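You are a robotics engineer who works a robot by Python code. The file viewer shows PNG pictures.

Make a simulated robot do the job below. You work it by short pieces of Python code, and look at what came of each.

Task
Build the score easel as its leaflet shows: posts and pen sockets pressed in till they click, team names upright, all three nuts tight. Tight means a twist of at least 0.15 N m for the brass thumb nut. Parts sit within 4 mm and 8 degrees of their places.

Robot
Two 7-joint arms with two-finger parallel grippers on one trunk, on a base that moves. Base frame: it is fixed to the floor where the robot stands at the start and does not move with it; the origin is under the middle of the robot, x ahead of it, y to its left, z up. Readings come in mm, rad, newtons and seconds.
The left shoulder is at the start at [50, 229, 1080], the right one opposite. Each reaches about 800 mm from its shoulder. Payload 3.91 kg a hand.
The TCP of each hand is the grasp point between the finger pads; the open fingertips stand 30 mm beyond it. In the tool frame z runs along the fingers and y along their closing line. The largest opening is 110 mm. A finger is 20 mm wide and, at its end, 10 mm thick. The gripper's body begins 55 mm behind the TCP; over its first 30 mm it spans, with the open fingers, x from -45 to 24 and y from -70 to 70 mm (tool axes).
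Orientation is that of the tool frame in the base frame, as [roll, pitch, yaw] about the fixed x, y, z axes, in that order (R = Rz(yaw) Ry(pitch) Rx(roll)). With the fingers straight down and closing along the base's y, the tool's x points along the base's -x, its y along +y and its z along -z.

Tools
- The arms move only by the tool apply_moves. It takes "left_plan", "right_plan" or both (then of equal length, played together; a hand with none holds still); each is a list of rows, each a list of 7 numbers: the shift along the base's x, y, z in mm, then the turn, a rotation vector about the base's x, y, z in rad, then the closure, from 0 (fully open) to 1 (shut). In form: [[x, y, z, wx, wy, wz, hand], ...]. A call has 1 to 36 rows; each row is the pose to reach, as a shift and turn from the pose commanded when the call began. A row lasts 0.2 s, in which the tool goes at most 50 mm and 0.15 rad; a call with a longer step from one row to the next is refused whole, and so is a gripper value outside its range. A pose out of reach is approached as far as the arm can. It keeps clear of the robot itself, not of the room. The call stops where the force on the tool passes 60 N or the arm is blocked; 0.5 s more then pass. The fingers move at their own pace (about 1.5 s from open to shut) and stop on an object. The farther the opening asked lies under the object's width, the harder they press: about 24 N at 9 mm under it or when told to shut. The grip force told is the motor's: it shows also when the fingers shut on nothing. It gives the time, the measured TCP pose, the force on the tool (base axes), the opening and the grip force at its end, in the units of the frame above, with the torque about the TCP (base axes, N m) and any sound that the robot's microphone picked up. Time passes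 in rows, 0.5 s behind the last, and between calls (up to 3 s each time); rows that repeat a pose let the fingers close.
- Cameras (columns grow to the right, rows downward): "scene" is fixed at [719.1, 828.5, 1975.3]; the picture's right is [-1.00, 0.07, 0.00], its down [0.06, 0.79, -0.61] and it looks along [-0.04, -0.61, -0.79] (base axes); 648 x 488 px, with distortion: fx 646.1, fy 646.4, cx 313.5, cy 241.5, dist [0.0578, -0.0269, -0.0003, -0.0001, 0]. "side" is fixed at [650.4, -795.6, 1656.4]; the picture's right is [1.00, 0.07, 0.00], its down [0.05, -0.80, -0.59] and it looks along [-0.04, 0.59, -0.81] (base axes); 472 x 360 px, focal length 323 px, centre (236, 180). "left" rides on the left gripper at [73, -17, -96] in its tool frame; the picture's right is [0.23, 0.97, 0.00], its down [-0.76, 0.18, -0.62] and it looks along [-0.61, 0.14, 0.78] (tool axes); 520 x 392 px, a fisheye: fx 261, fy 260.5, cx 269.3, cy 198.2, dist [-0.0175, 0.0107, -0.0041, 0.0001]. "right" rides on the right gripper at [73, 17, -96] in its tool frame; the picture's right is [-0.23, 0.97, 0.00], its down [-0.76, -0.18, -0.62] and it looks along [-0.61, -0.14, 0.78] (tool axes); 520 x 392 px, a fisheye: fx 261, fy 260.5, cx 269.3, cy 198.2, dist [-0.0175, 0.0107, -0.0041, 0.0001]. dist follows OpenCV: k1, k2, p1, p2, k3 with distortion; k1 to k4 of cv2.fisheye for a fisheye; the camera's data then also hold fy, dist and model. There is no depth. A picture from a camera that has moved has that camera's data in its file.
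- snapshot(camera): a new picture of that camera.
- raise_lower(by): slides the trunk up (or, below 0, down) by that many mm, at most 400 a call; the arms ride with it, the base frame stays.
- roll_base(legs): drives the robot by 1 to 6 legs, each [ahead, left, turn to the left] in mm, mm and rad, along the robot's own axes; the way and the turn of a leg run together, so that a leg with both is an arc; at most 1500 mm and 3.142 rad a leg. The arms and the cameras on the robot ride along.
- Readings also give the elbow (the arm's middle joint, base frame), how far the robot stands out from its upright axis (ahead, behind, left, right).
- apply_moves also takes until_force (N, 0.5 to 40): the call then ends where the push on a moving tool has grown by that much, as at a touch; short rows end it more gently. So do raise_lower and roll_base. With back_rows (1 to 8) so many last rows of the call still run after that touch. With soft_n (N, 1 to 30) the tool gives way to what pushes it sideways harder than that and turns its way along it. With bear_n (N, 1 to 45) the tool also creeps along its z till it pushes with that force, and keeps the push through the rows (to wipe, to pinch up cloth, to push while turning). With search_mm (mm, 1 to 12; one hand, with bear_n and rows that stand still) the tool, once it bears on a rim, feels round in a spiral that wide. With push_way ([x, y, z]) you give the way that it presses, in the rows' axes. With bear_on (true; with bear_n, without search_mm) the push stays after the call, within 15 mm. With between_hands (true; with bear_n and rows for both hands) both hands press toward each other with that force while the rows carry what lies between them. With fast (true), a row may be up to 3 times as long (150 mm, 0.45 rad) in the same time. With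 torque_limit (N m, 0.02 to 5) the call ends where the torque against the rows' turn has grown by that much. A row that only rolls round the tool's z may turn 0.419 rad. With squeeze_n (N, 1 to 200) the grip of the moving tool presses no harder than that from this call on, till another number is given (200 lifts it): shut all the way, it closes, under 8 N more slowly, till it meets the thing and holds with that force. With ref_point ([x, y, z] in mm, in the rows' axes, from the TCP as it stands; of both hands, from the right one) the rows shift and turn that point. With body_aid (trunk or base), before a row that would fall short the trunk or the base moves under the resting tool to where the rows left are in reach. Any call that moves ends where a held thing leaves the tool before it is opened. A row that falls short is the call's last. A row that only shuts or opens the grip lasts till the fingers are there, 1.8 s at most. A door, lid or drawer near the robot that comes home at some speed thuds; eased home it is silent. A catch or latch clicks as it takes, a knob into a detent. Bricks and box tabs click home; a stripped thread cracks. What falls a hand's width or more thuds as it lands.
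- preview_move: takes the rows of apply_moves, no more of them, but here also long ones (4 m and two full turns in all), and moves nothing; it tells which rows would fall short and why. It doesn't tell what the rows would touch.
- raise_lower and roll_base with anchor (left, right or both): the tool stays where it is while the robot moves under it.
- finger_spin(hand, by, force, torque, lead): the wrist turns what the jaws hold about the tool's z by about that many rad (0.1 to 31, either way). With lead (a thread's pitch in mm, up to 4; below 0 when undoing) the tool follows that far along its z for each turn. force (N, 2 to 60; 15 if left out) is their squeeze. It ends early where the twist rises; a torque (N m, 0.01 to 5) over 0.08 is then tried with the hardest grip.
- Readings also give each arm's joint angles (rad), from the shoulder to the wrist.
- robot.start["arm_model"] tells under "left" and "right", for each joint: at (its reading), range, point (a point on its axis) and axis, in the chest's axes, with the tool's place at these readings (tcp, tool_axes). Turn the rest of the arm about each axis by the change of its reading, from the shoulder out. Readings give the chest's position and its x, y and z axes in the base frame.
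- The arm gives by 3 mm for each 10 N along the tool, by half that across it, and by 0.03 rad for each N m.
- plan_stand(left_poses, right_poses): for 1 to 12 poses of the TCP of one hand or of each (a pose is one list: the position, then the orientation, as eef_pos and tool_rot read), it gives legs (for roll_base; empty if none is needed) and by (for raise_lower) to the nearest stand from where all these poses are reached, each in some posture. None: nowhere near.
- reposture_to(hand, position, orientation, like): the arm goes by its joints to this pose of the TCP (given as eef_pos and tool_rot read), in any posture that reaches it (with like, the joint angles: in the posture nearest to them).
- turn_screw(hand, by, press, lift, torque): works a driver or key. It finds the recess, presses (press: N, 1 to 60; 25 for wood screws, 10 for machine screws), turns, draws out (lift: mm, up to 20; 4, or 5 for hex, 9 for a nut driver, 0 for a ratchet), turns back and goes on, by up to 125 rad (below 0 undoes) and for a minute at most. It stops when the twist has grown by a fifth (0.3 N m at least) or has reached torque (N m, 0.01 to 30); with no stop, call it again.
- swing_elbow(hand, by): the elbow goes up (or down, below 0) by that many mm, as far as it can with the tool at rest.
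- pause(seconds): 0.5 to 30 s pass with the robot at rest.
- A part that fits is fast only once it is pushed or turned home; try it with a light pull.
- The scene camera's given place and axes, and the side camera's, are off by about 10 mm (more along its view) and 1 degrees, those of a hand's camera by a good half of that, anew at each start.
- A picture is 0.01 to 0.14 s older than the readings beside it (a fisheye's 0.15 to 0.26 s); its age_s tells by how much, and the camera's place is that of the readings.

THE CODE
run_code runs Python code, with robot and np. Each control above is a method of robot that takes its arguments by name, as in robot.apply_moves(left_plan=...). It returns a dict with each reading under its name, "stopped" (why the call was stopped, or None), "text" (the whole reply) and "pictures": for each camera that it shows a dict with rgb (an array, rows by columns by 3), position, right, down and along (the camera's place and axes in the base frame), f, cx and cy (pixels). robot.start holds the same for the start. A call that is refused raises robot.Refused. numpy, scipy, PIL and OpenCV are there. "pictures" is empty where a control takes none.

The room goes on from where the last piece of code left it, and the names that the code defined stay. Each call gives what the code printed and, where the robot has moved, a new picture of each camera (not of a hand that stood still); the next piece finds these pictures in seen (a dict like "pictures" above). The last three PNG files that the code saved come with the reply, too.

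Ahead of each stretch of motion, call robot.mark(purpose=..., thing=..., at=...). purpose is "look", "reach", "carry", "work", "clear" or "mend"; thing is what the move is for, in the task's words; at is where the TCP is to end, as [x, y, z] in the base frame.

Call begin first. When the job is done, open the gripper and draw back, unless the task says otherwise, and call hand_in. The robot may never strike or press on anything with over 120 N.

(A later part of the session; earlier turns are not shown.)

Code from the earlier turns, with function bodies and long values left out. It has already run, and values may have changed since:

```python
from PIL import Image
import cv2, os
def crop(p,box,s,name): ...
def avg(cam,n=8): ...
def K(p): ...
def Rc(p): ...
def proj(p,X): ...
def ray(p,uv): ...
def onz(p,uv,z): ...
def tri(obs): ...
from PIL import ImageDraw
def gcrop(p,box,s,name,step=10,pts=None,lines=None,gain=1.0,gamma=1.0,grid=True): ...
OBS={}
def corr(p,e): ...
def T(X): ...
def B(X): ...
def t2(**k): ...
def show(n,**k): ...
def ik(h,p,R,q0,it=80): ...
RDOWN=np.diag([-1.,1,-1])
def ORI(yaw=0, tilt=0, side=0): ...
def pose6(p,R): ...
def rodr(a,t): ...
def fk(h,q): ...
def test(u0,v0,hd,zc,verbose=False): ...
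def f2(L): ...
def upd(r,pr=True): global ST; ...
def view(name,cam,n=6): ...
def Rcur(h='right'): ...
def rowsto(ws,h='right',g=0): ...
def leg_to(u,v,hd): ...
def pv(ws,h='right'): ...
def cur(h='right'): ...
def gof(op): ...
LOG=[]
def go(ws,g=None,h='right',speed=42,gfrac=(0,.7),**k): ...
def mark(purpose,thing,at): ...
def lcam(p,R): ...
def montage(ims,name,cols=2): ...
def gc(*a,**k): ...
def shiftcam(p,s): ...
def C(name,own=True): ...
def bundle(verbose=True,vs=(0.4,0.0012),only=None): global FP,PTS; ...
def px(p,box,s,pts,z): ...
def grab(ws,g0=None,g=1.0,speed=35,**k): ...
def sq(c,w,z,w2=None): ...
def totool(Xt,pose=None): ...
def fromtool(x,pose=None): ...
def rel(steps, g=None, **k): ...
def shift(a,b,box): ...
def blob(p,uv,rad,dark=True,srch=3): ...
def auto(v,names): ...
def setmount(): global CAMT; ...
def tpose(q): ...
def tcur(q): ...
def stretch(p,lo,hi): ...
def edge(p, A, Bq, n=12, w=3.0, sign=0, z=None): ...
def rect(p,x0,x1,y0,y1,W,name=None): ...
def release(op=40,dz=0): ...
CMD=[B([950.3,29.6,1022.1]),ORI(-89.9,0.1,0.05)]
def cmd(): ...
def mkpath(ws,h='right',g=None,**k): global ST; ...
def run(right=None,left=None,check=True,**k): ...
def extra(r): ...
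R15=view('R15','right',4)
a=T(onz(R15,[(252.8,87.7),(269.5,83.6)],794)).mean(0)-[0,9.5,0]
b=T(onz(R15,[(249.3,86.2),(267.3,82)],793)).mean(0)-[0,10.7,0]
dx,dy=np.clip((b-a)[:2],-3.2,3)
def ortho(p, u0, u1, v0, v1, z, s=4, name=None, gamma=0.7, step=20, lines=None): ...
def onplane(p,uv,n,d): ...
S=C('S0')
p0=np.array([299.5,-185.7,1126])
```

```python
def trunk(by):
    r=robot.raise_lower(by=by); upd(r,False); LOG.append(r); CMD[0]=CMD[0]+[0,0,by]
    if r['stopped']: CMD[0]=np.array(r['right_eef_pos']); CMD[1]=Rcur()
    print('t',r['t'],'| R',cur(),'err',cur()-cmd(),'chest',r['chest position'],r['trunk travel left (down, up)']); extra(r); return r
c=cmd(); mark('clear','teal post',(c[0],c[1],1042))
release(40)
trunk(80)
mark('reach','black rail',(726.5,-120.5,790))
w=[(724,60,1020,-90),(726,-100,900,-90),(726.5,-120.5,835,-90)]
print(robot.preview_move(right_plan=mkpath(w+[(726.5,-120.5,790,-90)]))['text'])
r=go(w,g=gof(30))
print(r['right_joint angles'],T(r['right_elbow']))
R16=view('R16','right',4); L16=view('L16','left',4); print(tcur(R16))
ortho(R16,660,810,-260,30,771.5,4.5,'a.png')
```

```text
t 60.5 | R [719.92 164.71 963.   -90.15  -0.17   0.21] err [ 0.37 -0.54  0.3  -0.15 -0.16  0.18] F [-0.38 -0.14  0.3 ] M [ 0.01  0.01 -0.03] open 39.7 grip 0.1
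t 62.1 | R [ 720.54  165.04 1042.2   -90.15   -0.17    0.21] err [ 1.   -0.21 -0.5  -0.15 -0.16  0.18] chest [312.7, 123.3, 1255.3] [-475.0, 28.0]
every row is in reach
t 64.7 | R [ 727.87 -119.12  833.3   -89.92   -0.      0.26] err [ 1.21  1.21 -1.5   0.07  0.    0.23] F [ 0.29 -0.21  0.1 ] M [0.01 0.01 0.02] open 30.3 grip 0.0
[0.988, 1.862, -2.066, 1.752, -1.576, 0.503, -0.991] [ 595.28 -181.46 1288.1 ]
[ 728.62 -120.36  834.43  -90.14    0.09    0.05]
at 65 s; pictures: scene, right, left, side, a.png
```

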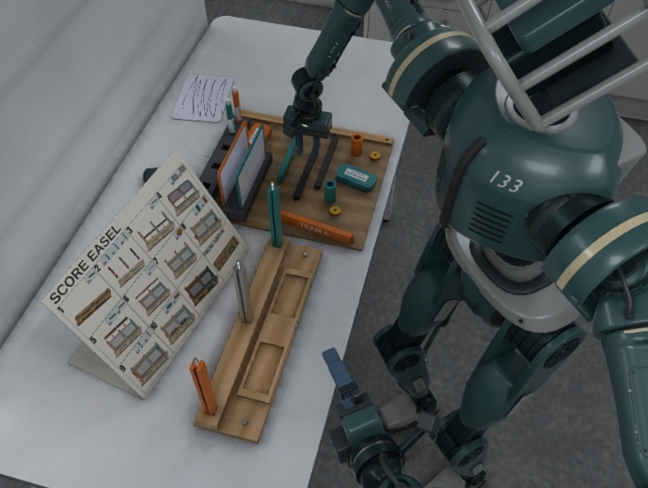

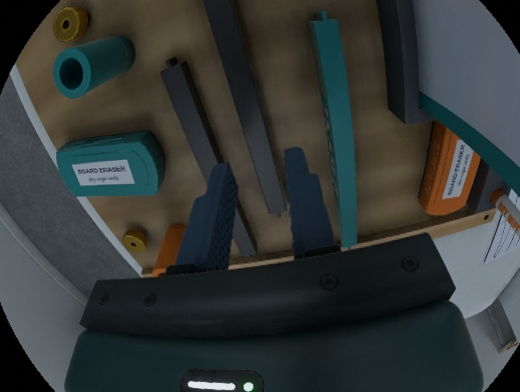

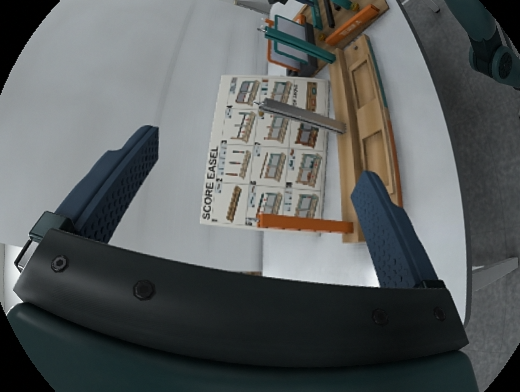

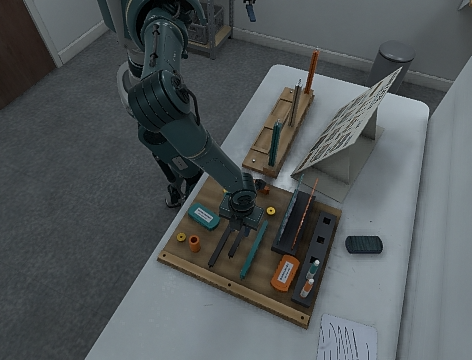

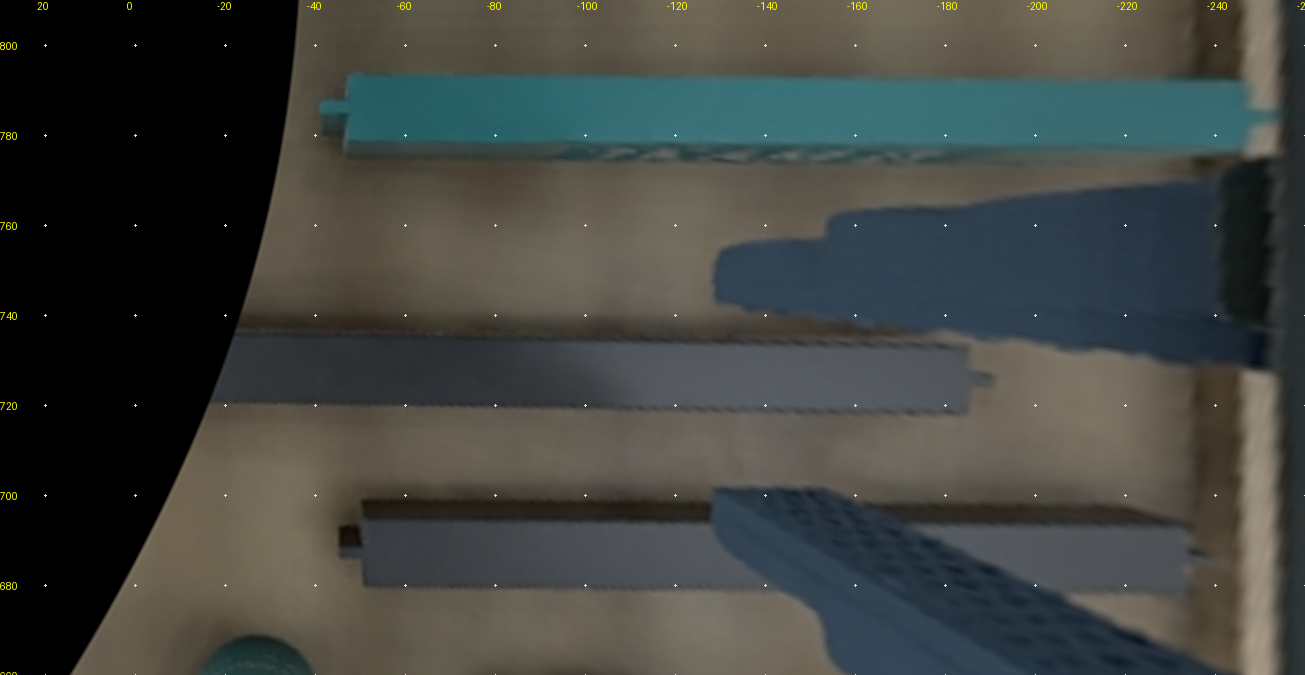

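```python
r=grab([(726.4,-120.7,815,-90.8),(726.4,-120.7,790.5,-90.8)],g0=gof(27),speed=25)
R17=view('R17','right',4); print(tcur(R17))
gcrop(R17,(150,0,400,280),4,'a.png',gamma=.7)
```

```text
t 66.3 | R [ 726.99 -120.5   791.    -90.89   -0.06    0.21] err [ 0.52  0.17  0.44 -0.08 -0.05  0.18] F [-0.2   0.25 -0.3 ] M [-0.06 -0.01  0.02] open 14.8 grip 24.1
[ 727.77 -120.75  790.8   -91.07   -0.01    0.06]
at 66 s; pictures: scene, right, side, a.png
```

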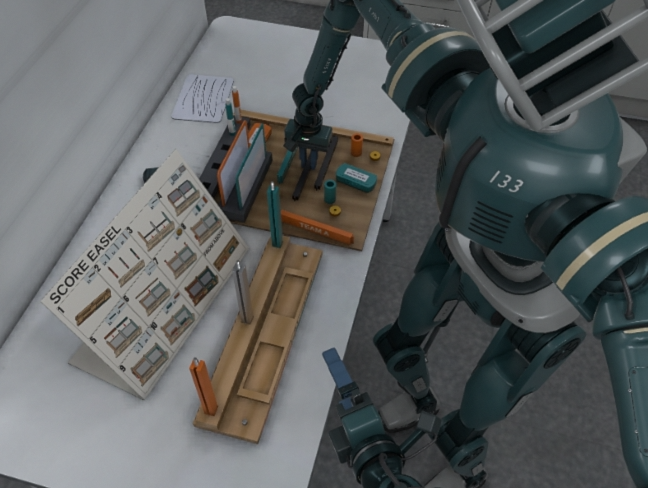

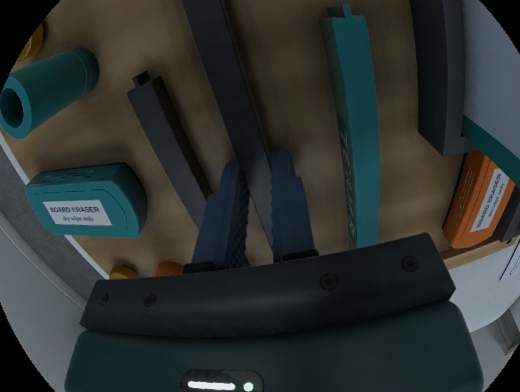

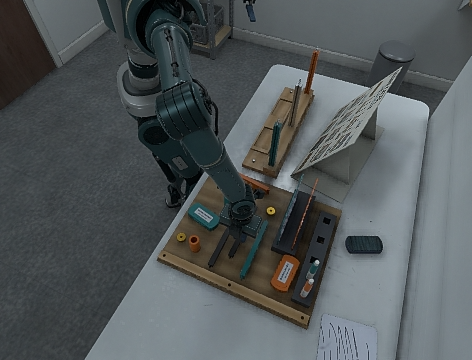

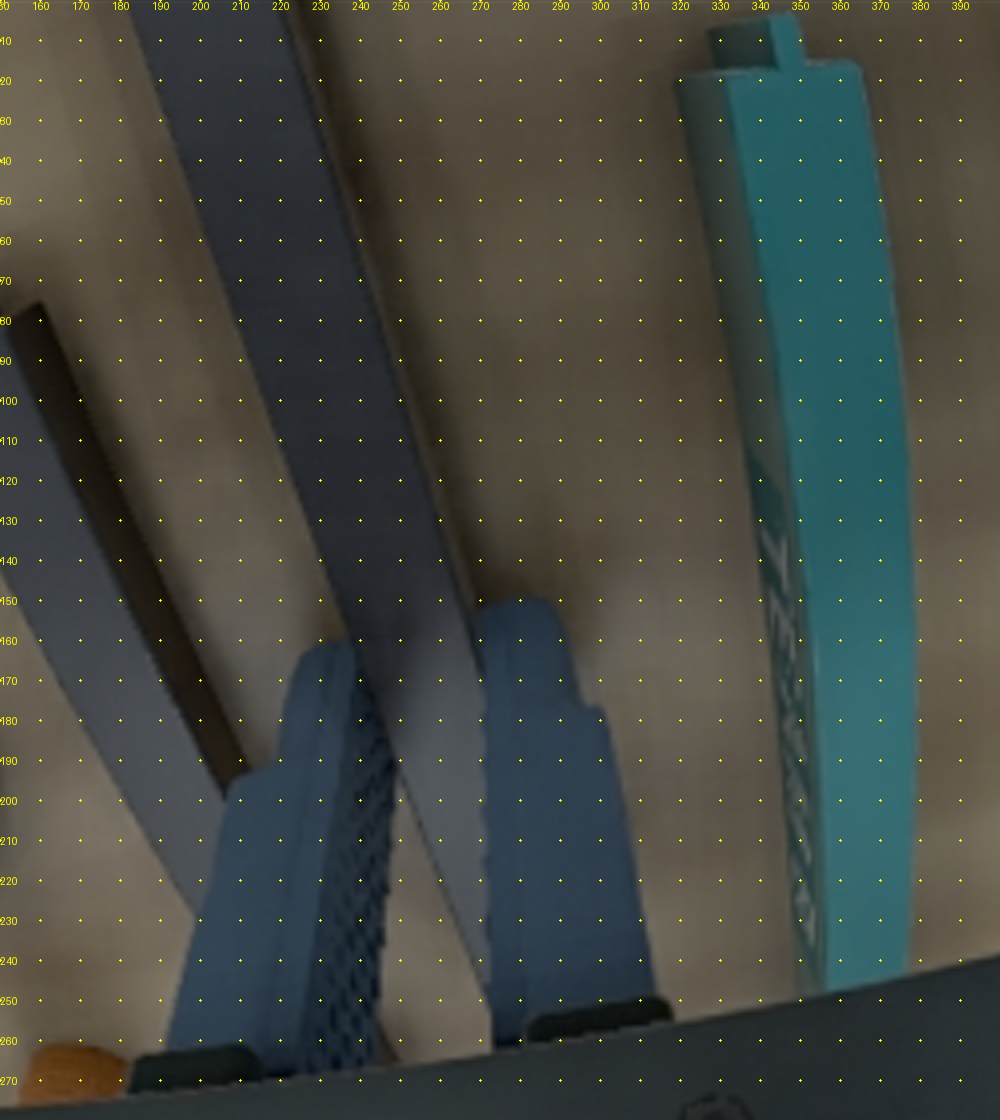

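```python
def fitline(p,A,Bq,z,n=10,w=3,sign=0):
    X=T(onz(p,edge(p,(*A,z),(*Bq,z),n,w,sign),z)); ax=0 if abs(A[0]-Bq[0])<abs(A[1]-Bq[1]) else 1
    k=np.polyfit(X[:,1-ax],X[:,ax],1); res=X[:,ax]-np.polyval(k,X[:,1-ax]); ok=np.abs(res)<max(2*np.median(np.abs(res))*1.5,.1)
    k=np.polyfit(X[ok,1-ax],X[ok,ax],1); return k,float(np.std((X[:,ax]-np.polyval(k,X[:,1-ax]))[ok]))
tc=tcur(R17)
for u in(720.5,735.5):
    k,e=fitline(R17,(u+.7,-40),(u-.3,-105),772,14,4); print(u,np.polyval(k,tc[1])-tc[0],'yaw rel',-90-np.degrees(k[0])-tc[3],e)
print('R17 rail1 end',T(onz(R17,[(127.3,93),(152,80.5)],772)),'hdr end',T(onz(R17,[(331.3,18.3),(365,15.2)],785)))
k,e=fitline(R16,(681,-50.5),(692,-50.5),772,6,3); print('R16 rail1 end',np.polyval(k,686),e)
k,e=fitline(R17,(681,-50.5),(692,-50.5),772,6,4); print('R17 rail1 end',np.polyval(k,686),e)
k,e=fitline(R16,(720,-185),(723,-185),772,4,3); print('R16 rail2 far end',np.polyval(k,722),e)
c=cmd(); mark('carry','black rail',(723.1,450.5,826))
r=go([(c[0],c[1],830,-90.8),(725,-90,980,-90.2),(724,30,1058,-90.2),(723,380,1062,-90.2),(723.1,450.5,1048,-90.2),(723.1,450.5,1017,-90.2)])
print(r['right_joint angles'],T(r['right_elbow']))
R18=view('R18','right',4); L18=view('L18','left',6); S18=view('S18','scene',6); print(tcur(R18))
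gcrop(R18,(130,0,380,280),4,'a.png',gamma=.7)
gcrop(L18,(230,80,360,250),7,'b.png',gamma=.7)
gcrop(S18,(170,230,280,400),7,'c.png',gamma=.7)
```

```text
720.5 -7.846098805497604 yaw rel 0.24931876648022921 0.05763401390504839
735.5 7.550950270352473 yaw rel -0.11035915643226701 0.4303450366990598
R17 rail1 end [[678.8  -51.2  772.  ]
 [694.46 -50.83 772.  ]] hdr end [[777.55 -46.15 785.  ]
 [791.44 -46.49 785.  ]]
R16 rail1 end -50.285947779293245 0.11585374415654041
R17 rail1 end -50.314715640895976 0.21623482655847898
R16 rail2 far end -185.26149606314283 0.025460074194586877
t 70.9 | R [ 724.55  449.59 1016.    -90.38   -0.      0.09] err [ 1.28 -0.8  -0.88 -0.16 -0.    0.08] F [ 0.71  0.68 -0.5 ] M [-0.01  0.02  0.02] open 14.8 grip 23.8
[1.243, 0.553, -1.251, 1.557, -1.854, 1.703, 0.106] [ 736.86  152.55 1173.1 ]
[ 724.72  449.75 1016.59  -90.41   -0.      0.1 ]
at 71 s; pictures: scene, right, side, a.png, b.png, c.png
```

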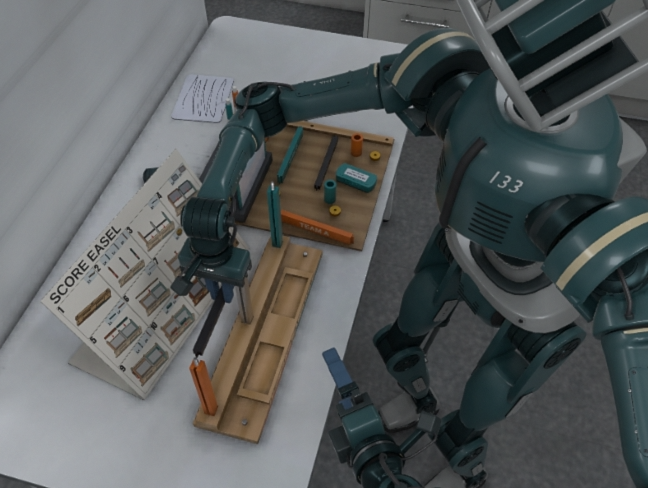

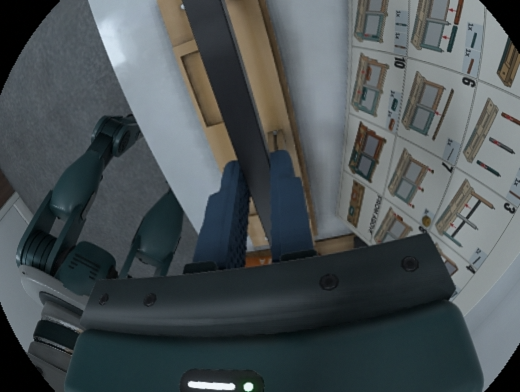

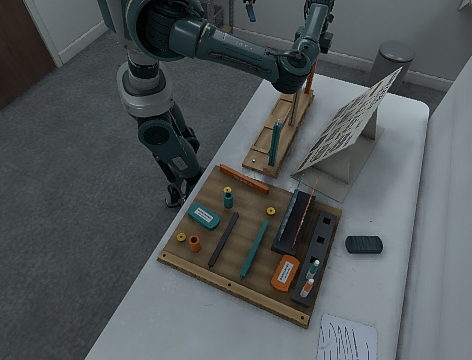

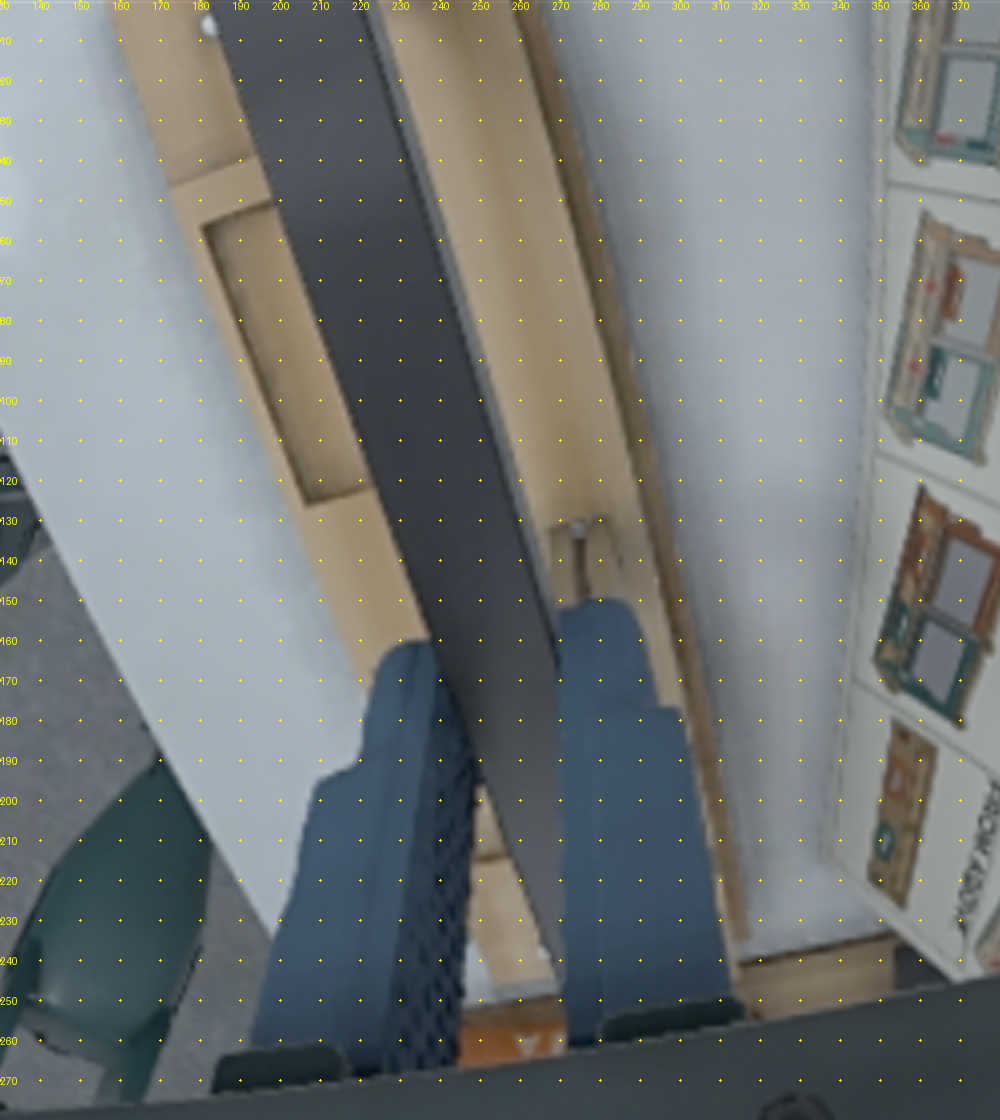

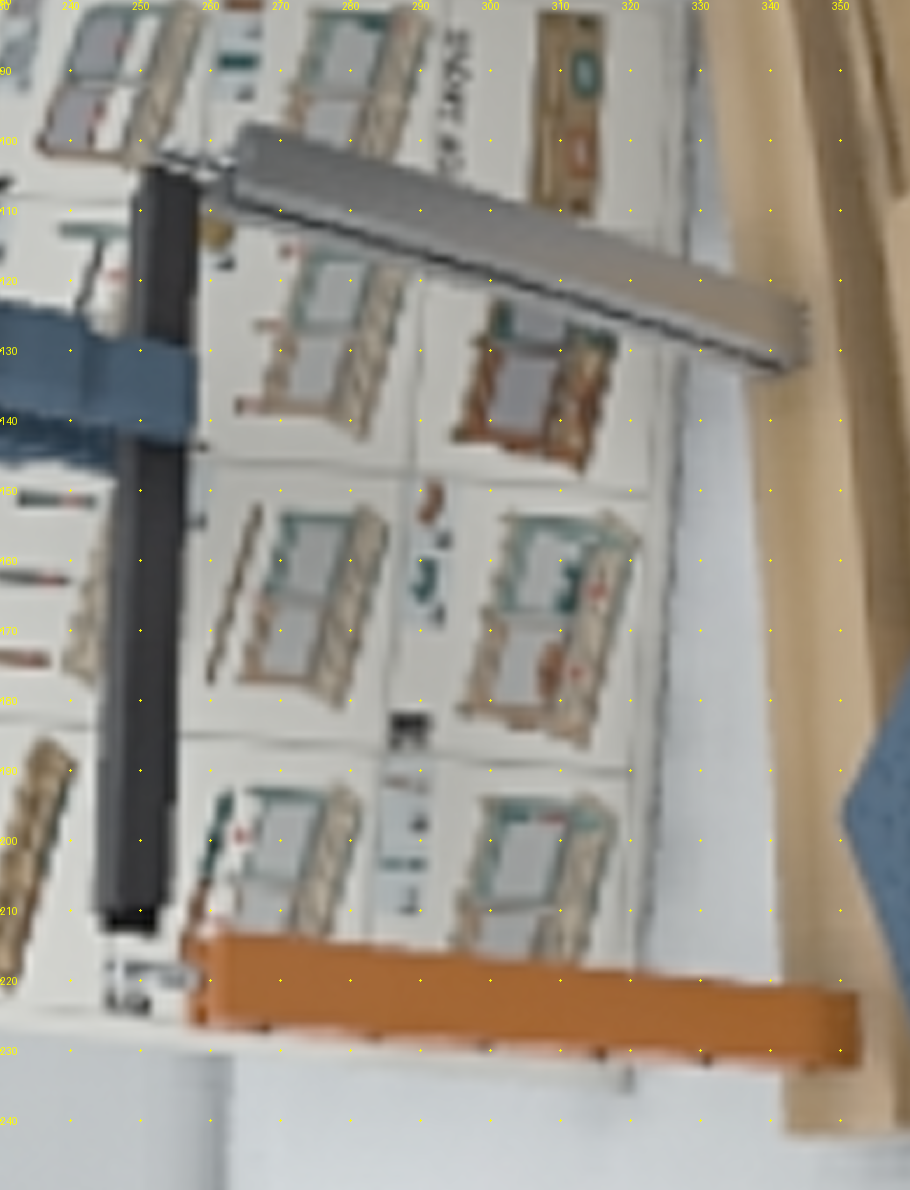

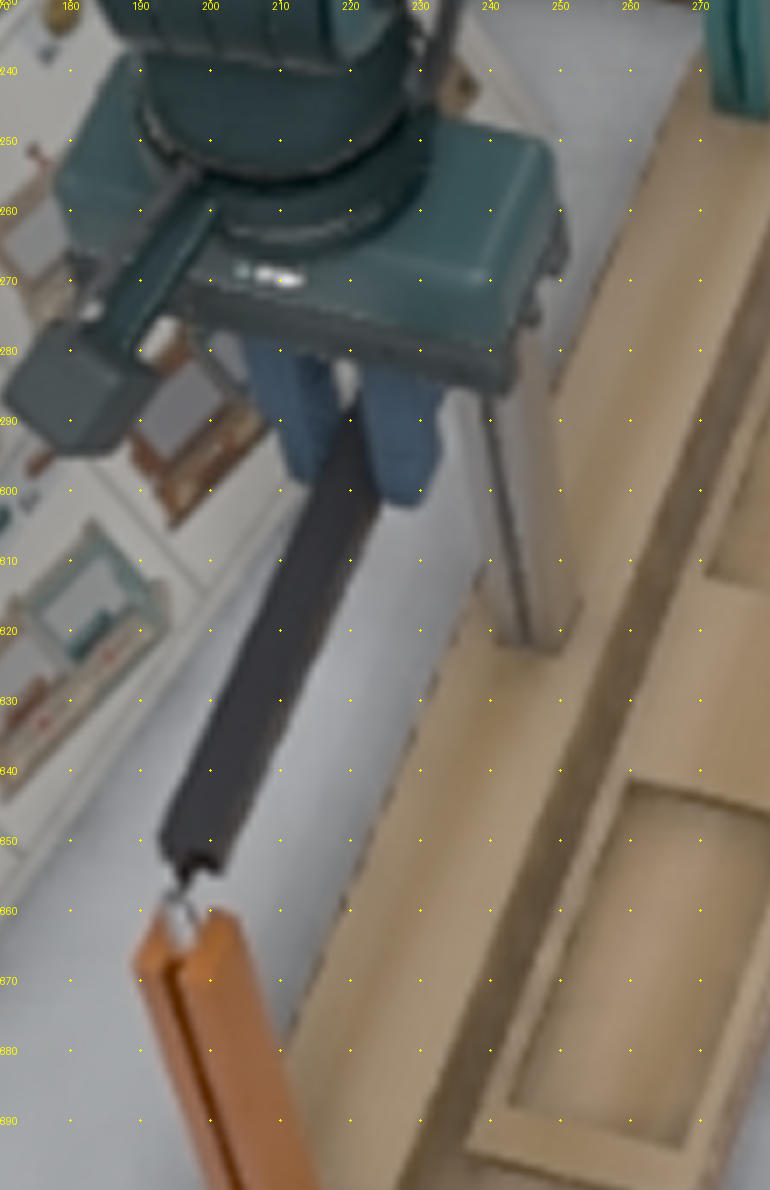

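```python
def resid(p,A,Bq,dirv,n=8,w=2.5,sign=0):
    # how far (mm along dirv, table frame) the seen edge lies from the model edge A-B
    A=np.array(A,float);Bq=np.array(Bq,float); X=np.linspace(A,Bq,n); uv=proj(p,B(X)); e=edge(p,A,Bq,n,w,sign)
    tg=np.gradient(uv,axis=0); tg/=np.linalg.norm(tg,axis=1)[:,None]; nr=np.c_[-tg[:,1],tg[:,0]]
    J=((proj(p,B(X+np.array(dirv,float)))-uv)*nr).sum(1); d=((e-uv)*nr).sum(1)/J
    return round(float(np.median(d)),2),round(float(1.5*np.median(np.abs(d-np.median(d)))),2)
U,V,Z=np.eye(3)
print('right cam')
for v0,v1 in((470,530),(330,400)):
    print(' beam back',v0,resid(R18,(745,v0,793),(745,v1,793),U,10,2.5,0))
print(' recess front',resid(R18,(630,420,777),(630,500,777),U),' grey foot',T(onz(R18,[(267,132.3),(281.8,128.8),(274.3,131)],793)))
tc=tcur(R18); zt=tc[2]-18.8
for v0,v1 in((500,530),(465,490)):
    print(' rail -u edge',v0,resid(R18,(715.6,v0,zt),(715.6,v1,zt),U,10,6),' +u low edge',resid(R18,(730.6,v0,zt-15),(730.6,v1,zt-15),U,10,4.5))
print('scene')
for v0,v1 in((530,565),(470,510)):
    print(' rail +u top',resid(S18,(730.6,v0,zt),(730.6,v1,zt),U,10,2),' -u low',resid(S18,(715.6,v0,zt-15),(715.6,v1,zt-15),U,10,2))
for z0,z1 in((930,970),(810,850)):
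    print(' postO',z0,resid(S18,(733.4,592.5,z0),(733.4,592.5,z1),U,10,1.5),resid(S18,(713.4,572.5,z0),(713.4,572.5,z1),U,10,1.5))
print('left')
print(' rail near',resid(L18,(715.6,570.7,zt-3),(715.6,570.7,zt-12),V,4,1.5),' far',resid(L18,(715.6,386,zt-3),(715.6,386,zt-12),V,4,2),'z low',resid(L18,(715.6,480,zt-15),(715.6,560,zt-15),Z))
for z0,z1 in((930,970),(810,850)):
    print(' postO',z0,resid(L18,(713.4,572.5,z0),(713.4,572.5,z1),V,10,2),resid(L18,(733.4,592.5,z0),(733.4,592.5,z1),V,10,2),' postG',resid(L18,(712.9,364.3,z0),(712.9,364.3,z1),V,10,2),resid(L18,(722.9,384.3,z0),(722.9,384.3,z1),V,10,2))
```

```text
right cam
 beam back 470 (0.35, 0.01)
 beam back 330 (-0.27, 0.35)
 recess front (0.29, 0.21)  grey foot [[712.75 386.73 793.  ]
 [733.21 386.92 793.  ]
 [722.71 386.18 793.  ]]
 rail -u edge 500 (1.54, 0.03)  +u low edge (2.12, 0.08)
 rail -u edge 465 (1.45, 0.04)  +u low edge (1.12, 1.26)
scene
 rail +u top (3.4, 0.03)  -u low (3.42, 0.03)
 rail +u top (3.51, 0.03)  -u low (3.53, 0.03)
 postO 930 (0.21, 0.0) (1.23, 0.29)
 postO 810 (0.69, 0.36) (0.9, 0.34)
left
 rail near (-1.53, 0.35)  far (-2.09, 0.17) z low (0.35, 5.37)
 postO 930 (0.31, 0.49) (-0.25, 0.37)  postG (-0.97, 0.38) (-1.49, 3.28)
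 postO 810 (0.09, 0.4) (-1.31, 1.98)  postG (-1.21, 0.41) (-3.62, 0.49)
at 71 s; pictures: none, as the robot has not moved
```

```python
dx,dy=-1.0,1.9
r=rel([(dx,dy,-2),(dx,dy,-5)]+[(dx,dy,-z) for z in range(8,27,3)],until_force=3)
```

```text
t 72.4 | R [ 722.61  451.12 1008.9   -90.38   -0.      0.03] err [ 0.34 -1.17  0.   -0.16 -0.    0.02] F [-0.03  0.09 -0.4 ] M [-0.01  0.02 -0.02] open 14.8 grip 24.0
   >> stopped in row 5 (right hand): the force on the tool changed by as much as was asked; the commanded pose now lies on the row's line, as far along as the tool got
at 72 s; pictures: scene, right, side
```

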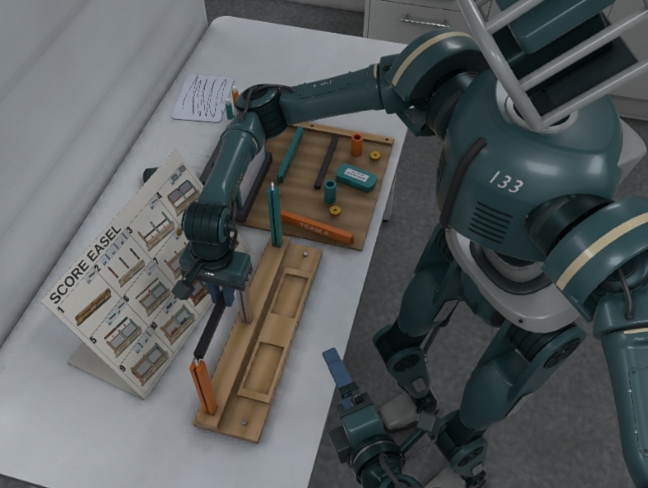

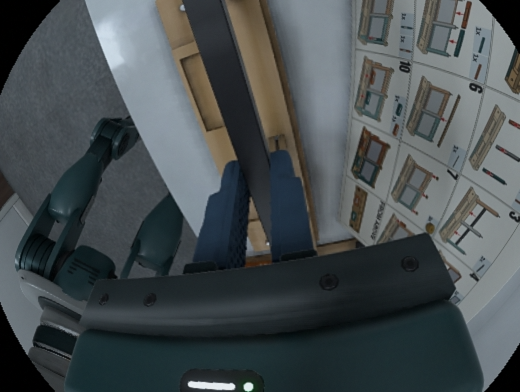

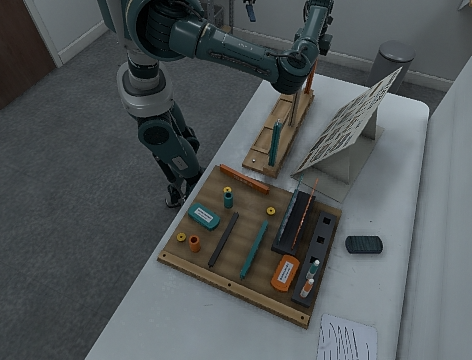

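```python
def railcheck(tag,vb0,vb1,pn,pf,hgt=15,top=18.8,show_=True):
    # pn, pf: near (+v) and far post centres (u,v)
    R_=view('R'+tag,'right',4); L_=view('L'+tag,'left',8); S_=view('S'+tag,'scene',8); tc=tcur(R_); zt=tc[2]-top; print(tc)
    v=tc[1]
    b1=resid(R_,(745,v+20,793),(745,v+80,793),U,10,2.5); b0=resid(R_,(745,v-70,793),(745,v-20,793),U,10,2.5)
    ra=resid(R_,(715.4,v+15,zt),(715.4,v+80,zt),U,10,6)
    print('R: beam back',b1,b0,'rail -u',ra,' => rail-beam du',ra[0]-b1[0])
    vn=pn[1]-12; vf=pf[1]+12
    print('S: rail',resid(S_,(730.5,vn-40,zt),(730.5,vn-5,zt),U,10,2),resid(S_,(715.5,vn-40,zt-hgt),(715.5,vn-5,zt-hgt),U,10,2),'near post',resid(S_,(733,pn[1]+10,930),(733,pn[1]+10,970),U,10,1.5),resid(S_,(713,pn[1]-10,930),(713,pn[1]-10,970),U,10,1.5))
    print('L: rail near',resid(L_,(715.5,vn,zt-3),(715.5,vn,zt-hgt+3),V,4,1.5),'far',resid(L_,(715.5,vf,zt-3),(715.5,vf,zt-hgt+3),V,4,1.5),'near post',resid(L_,(713,pn[1]-10,930),(713,pn[1]-10,965),V,10,1.5),'far post',resid(L_,(713,pf[1]-10,930),(713,pf[1]-10,965),V,10,1.5))
    if show_:
        ims=[]
        for p,X in((L_,(723,pn[1]-10,978)),(L_,(723,pf[1]+10,978)),(S_,(723,pn[1]-10,978)),(S_,(723,pf[1]+10,978))):
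            u,w=np.round(proj(p,B(X))[0]); ims.append(gc(p,(u-18,w-18,u+18,w+18),15,gamma=.7))
        montage(ims,'a.png')
    return R_,L_,S_
PL,PM,PR=(723.4,582.5),(722.9,374.3),(722,166.3)
R19,L19,S19=railcheck('19',0,0,PL,PM)
print(T(onz(R19,[(269,137.3)],793)))
gcrop(R19,(250,115,300,165),12,'b.png',gamma=.7)
```

```text
[ 723.69  451.7  1008.3   -90.45   -0.04   -0.08]
R: beam back (-0.34, 0.18) (-0.78, 0.09) rail -u (0.64, 0.17)  => rail-beam du 0.98
S: rail (3.06, 0.24) (3.43, 0.03) near post (0.63, 0.31) (1.64, 0.28)
L: rail near (0.85, 1.04) far (-1.55, 0.83) near post (0.24, 0.59) far post (-0.97, 0.19)
[[712.65 384.68 793.  ]]
at 72 s; pictures: a.png, b.png
```

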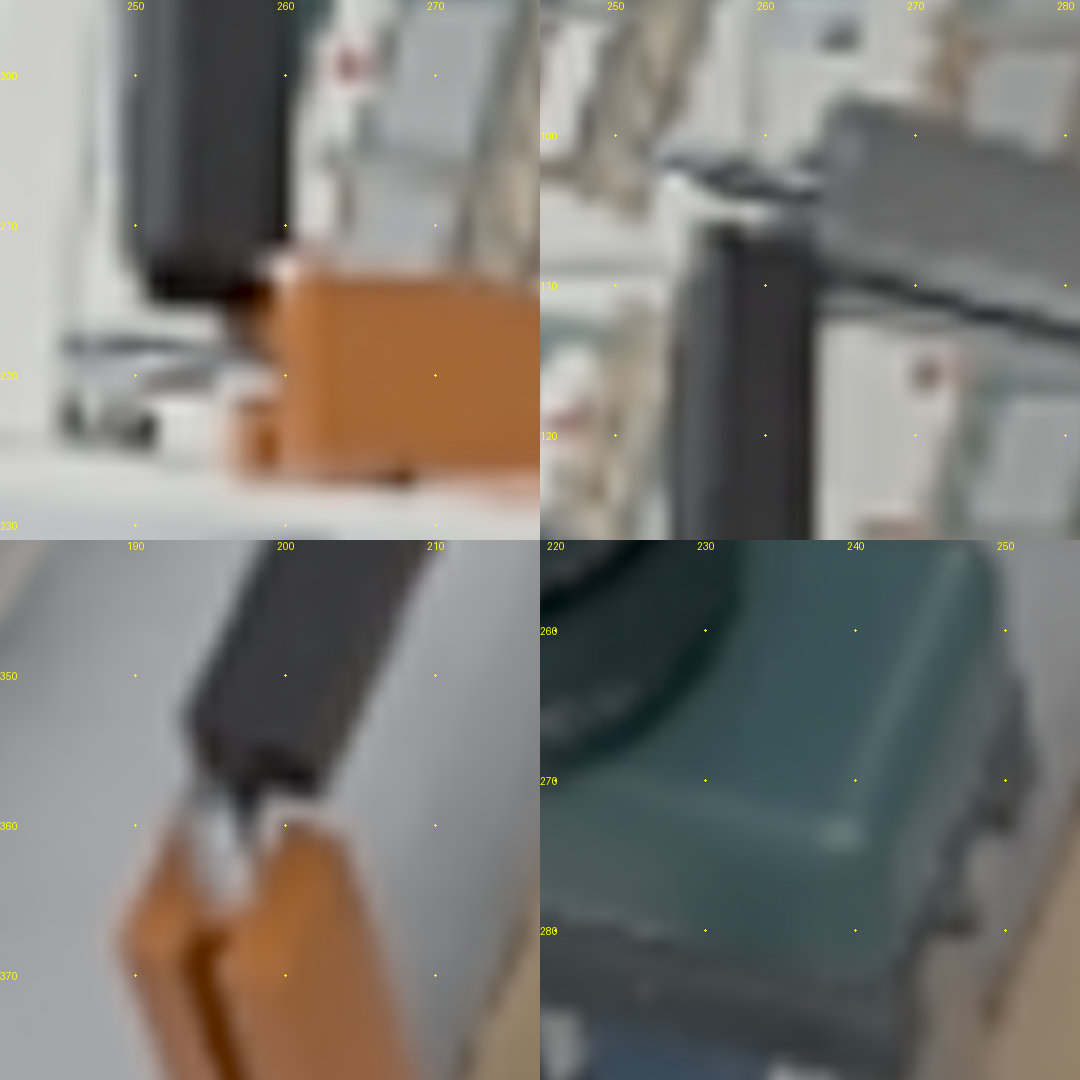

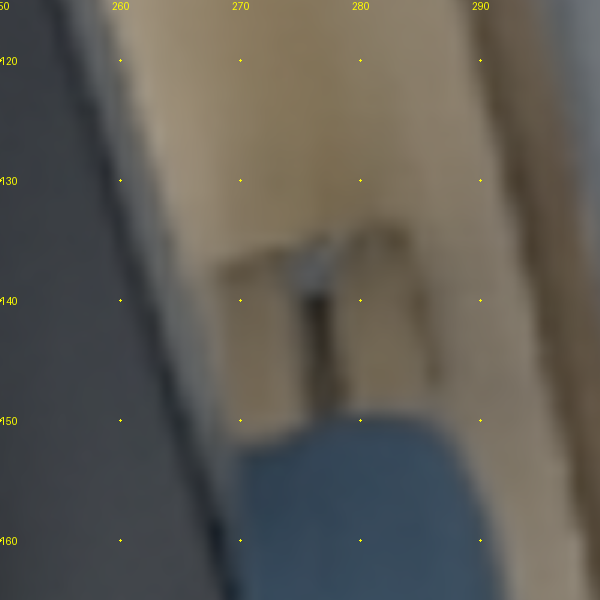

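```python
dx,dy=-1.4,0.4
r=rel([(dx*.6,dy,.5),(dx,dy,0),(dx,dy,-1.5)]+[(dx,dy,-z) for z in range(4,20,3)],until_force=3)
```

```text
t 74.3 | R [ 721.11  452.92 1001.5   -90.32   -0.11    0.09] err [ 0.24  0.23 -0.   -0.1  -0.11  0.08] F [ 1.45  0.1  -0.4 ] M [ 0.01 -0.04  0.05] open 14.8 grip 24.5
   >> stopped in row 7 (right hand): the force on the tool changed by as much as was asked; the commanded pose now lies on the row's line, as far along as the tool got
at 74 s; pictures: scene, right, side
```

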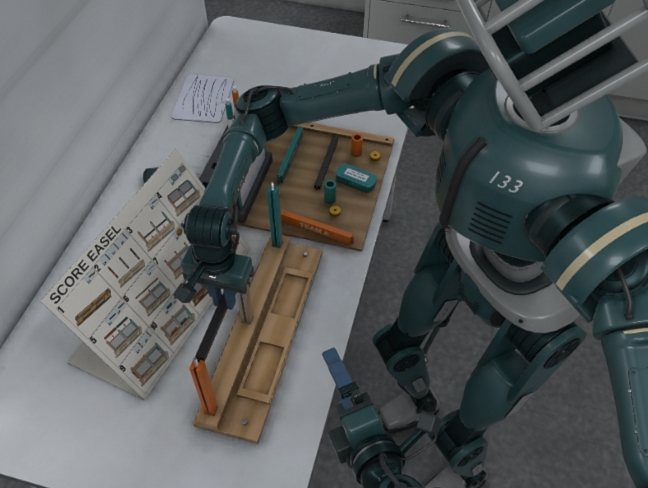

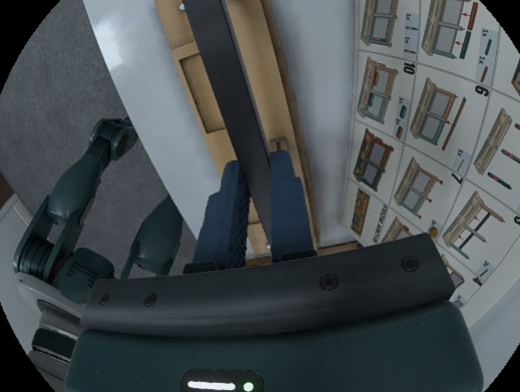

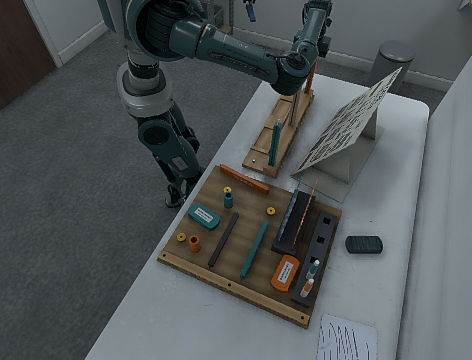

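```python
R20,L20,S20=railcheck('20',0,0,PL,PM)
print('rail in hand',shift(R19,R20,(205,20,250,100)))
zt=tcur(R20)[2]-18.8
for L_,z in((L19,tcur(R19)[2]-18.8),(L20,zt)):
    print([resid(L_,(730.5,v,z),(730.5,v+25,z),Z,6,2.5,-1) for v in(395,480,540)],[resid(L_,(715.5,v,z-15),(715.5,v+25,z-15),Z,6,2.5,1) for v in(395,480,540)])
gcrop(L20,(230,80,360,250),7,'b.png',gamma=.7)
```

```text
[ 722.35  452.18 1001.07  -90.39   -0.11    0.04]
R: beam back (0.34, 0.16) (-0.13, 0.27) rail -u (-0.71, 0.11)  => rail-beam du -1.05
S: rail (0.91, 0.25) (1.36, 0.14) near post (0.63, 0.31) (1.46, 0.02)
L: rail near (1.95, 0.36) far (-3.23, 0.18) near post (0.16, 0.36) far post (-1.19, 0.35)
rail in hand [ 0.02 -0.05  1.  ]
[(-0.19, 0.14), (-0.09, 0.79), (-0.59, 0.26)] [(-1.6, 0.15), (-0.52, 3.01), (-2.1, 1.64)]
[(-2.39, 0.27), (4.25, 0.05), (-1.53, 0.26)] [(-3.14, 1.75), (-0.36, 0.53), (-0.51, 0.38)]
at 74 s; pictures: a.png, b.png
```

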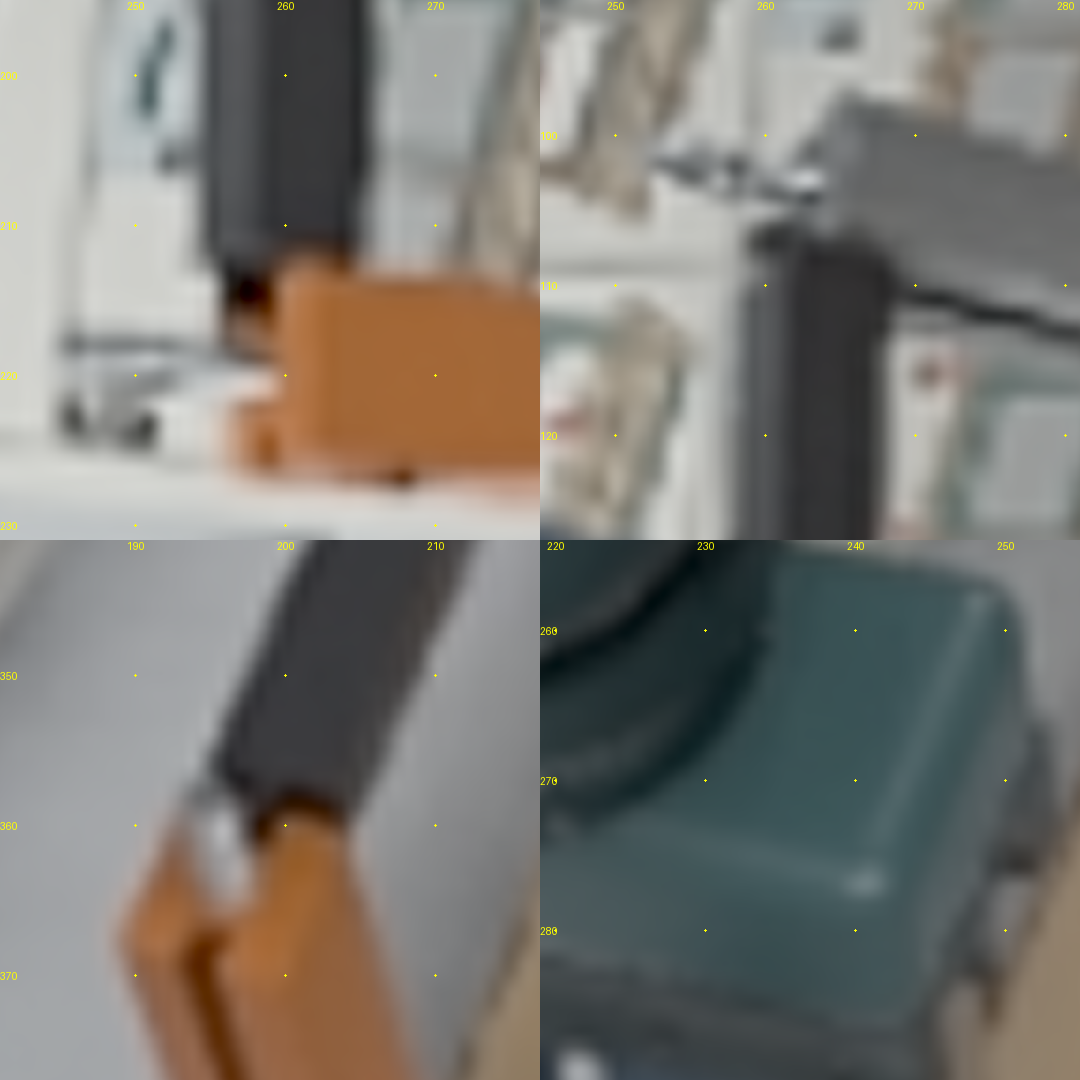

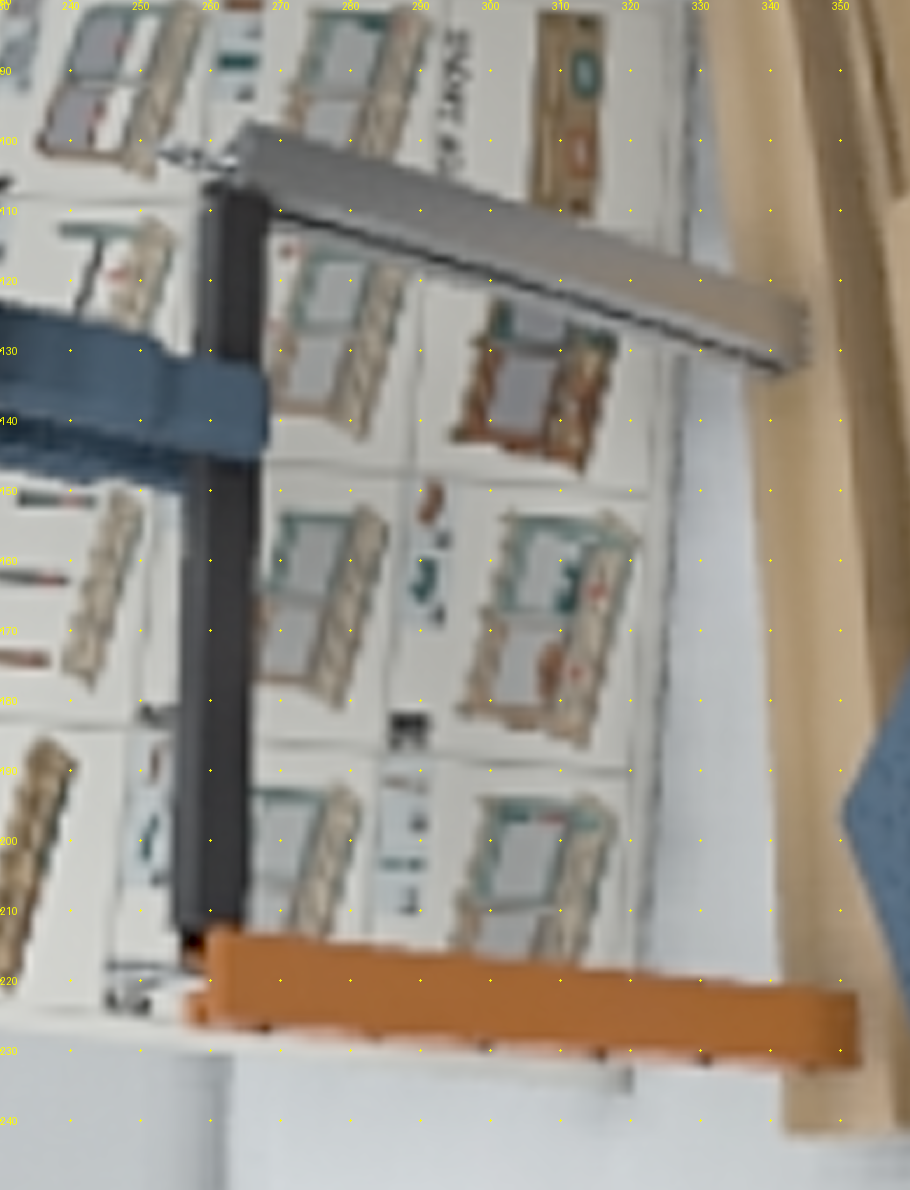

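```python
r=rel([(0.7,-0.3,-3)]+[(0.7,-0.3,-z) for z in range(13,134,10)],until_force=8)
print(r['right_joint angles'],T(r['right_elbow']))
L21=view('L21','left',4); R21=view('R21','right',6)
gcrop(L21,(170,10,370,250),5,'a.png',gamma=.7)
```

```text
t 80.2 | R [720.93 452.53 869.   -90.32  -0.     0.03] err [-0.56  0.12  0.44 -0.09 -0.    0.02] F [ 0.08 -0.5  -0.2 ] M [0.03 0.   0.03] open 14.8 grip 23.8
[1.037, 0.483, -1.368, 1.36, -2.019, 1.417, 0.03] [ 709.03  156.3  1112.4 ]
at 80 s; pictures: scene, right, side, a.png
```

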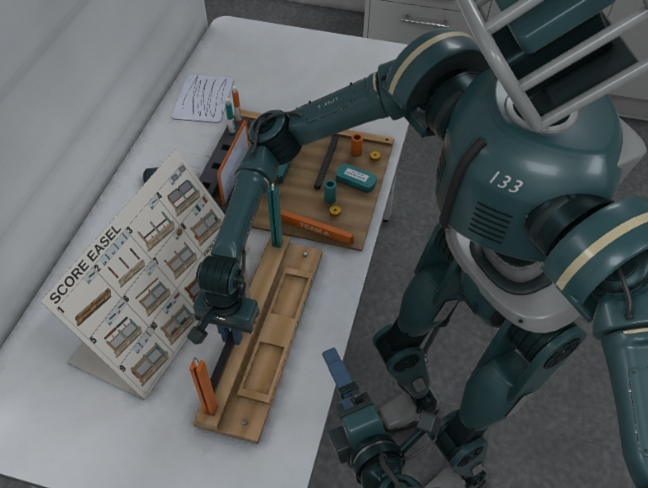

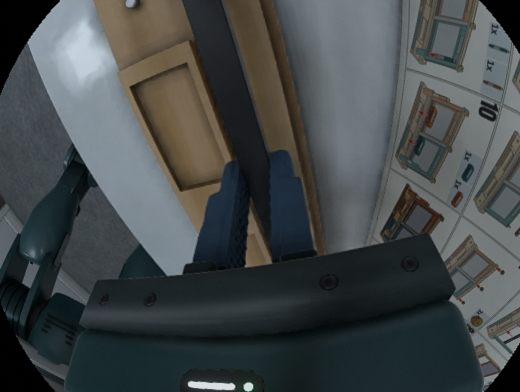

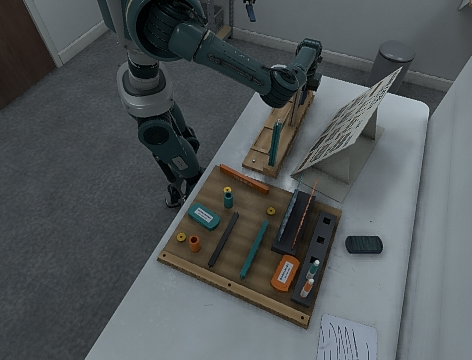

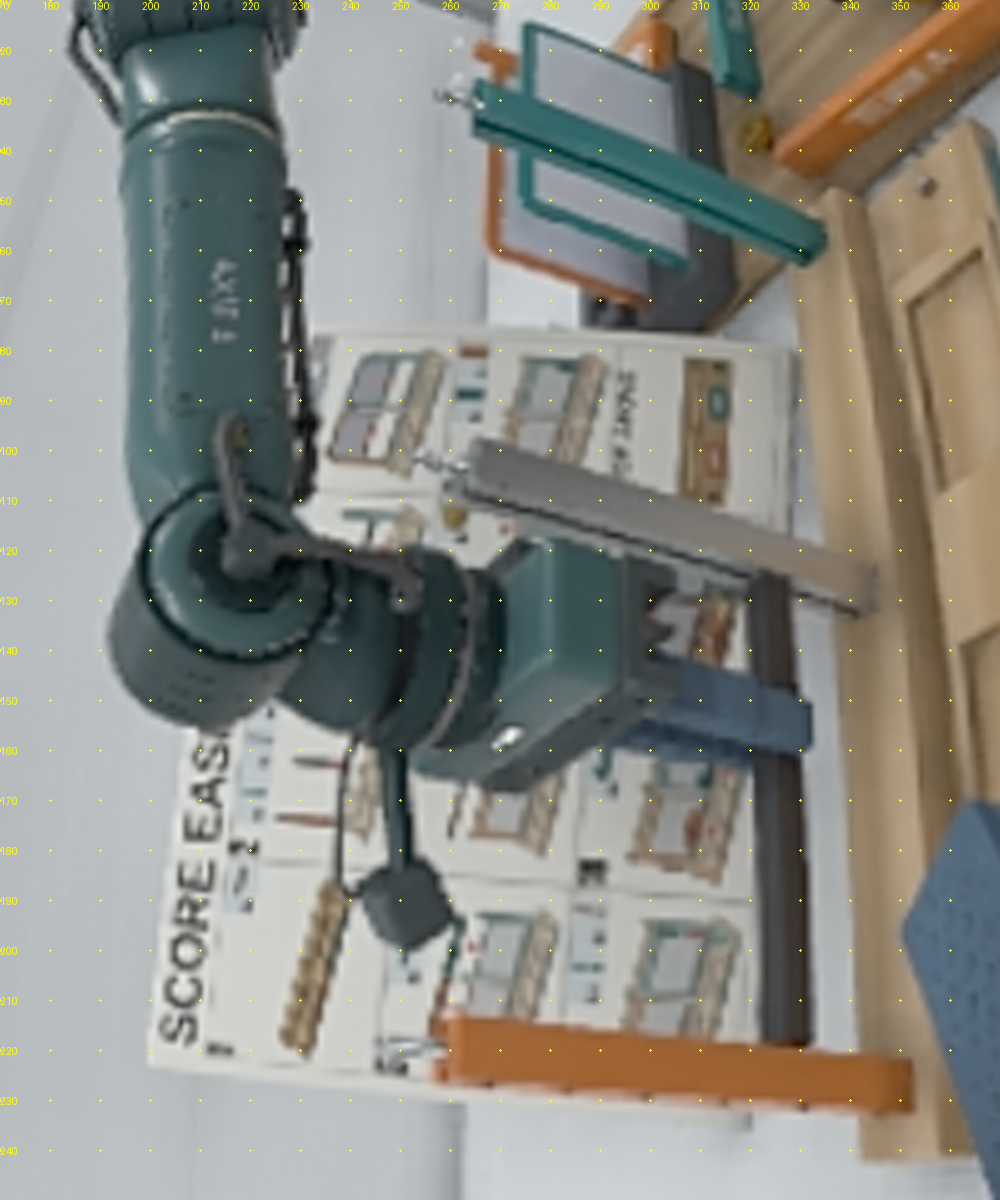

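```python
r=robot.swing_elbow(hand='right',by=90); upd(r); print(r['right_joint angles'],T(r['right_elbow']),cur()-cmd()); extra(r)
r=rel([(0,0,-z) for z in (8,16,24,31,36,40,43,46,49,52)],until_force=6)
print(r['right_joint angles'],T(r['right_elbow']))
L22=view('L22','left',4); R22=view('R22','right',8)
gcrop(L22,(170,10,370,250),5,'a.png',gamma=.7)
rect(R22,.2,.75,.62,1.02,1400,'b.png')
```

```text
t 81.6 stopped None | R [720.89 452.94 869.4 ] F [0.75 0.27 0.  ] open 14.8 grip 24.3
[1.417, 0.45, -1.974, 1.363, -1.621, 1.082, 0.122] [ 733.    187.63 1199.4 ] [-0.61  0.54  0.84 -0.09 -0.11  0.02]
t 84.6 | R [721.43 451.75 823.9  -90.38  -0.     0.03] err [-0.07 -0.65  0.   -0.14 -0.    0.02] F [0.99 0.78 0.9 ] M [-0.07 -0.02  0.01] open 14.8 grip 24.2
   >> stopped in row 10 (right hand): the force on the tool changed by as much as was asked; the commanded pose now lies on the row's line, as far along as the tool got
[1.321, 0.403, -1.983, 1.25, -1.648, 1.019, 0.086] [ 720.84  196.52 1173.1 ]
at 85 s; pictures: scene, right, side, a.png, b.png
```

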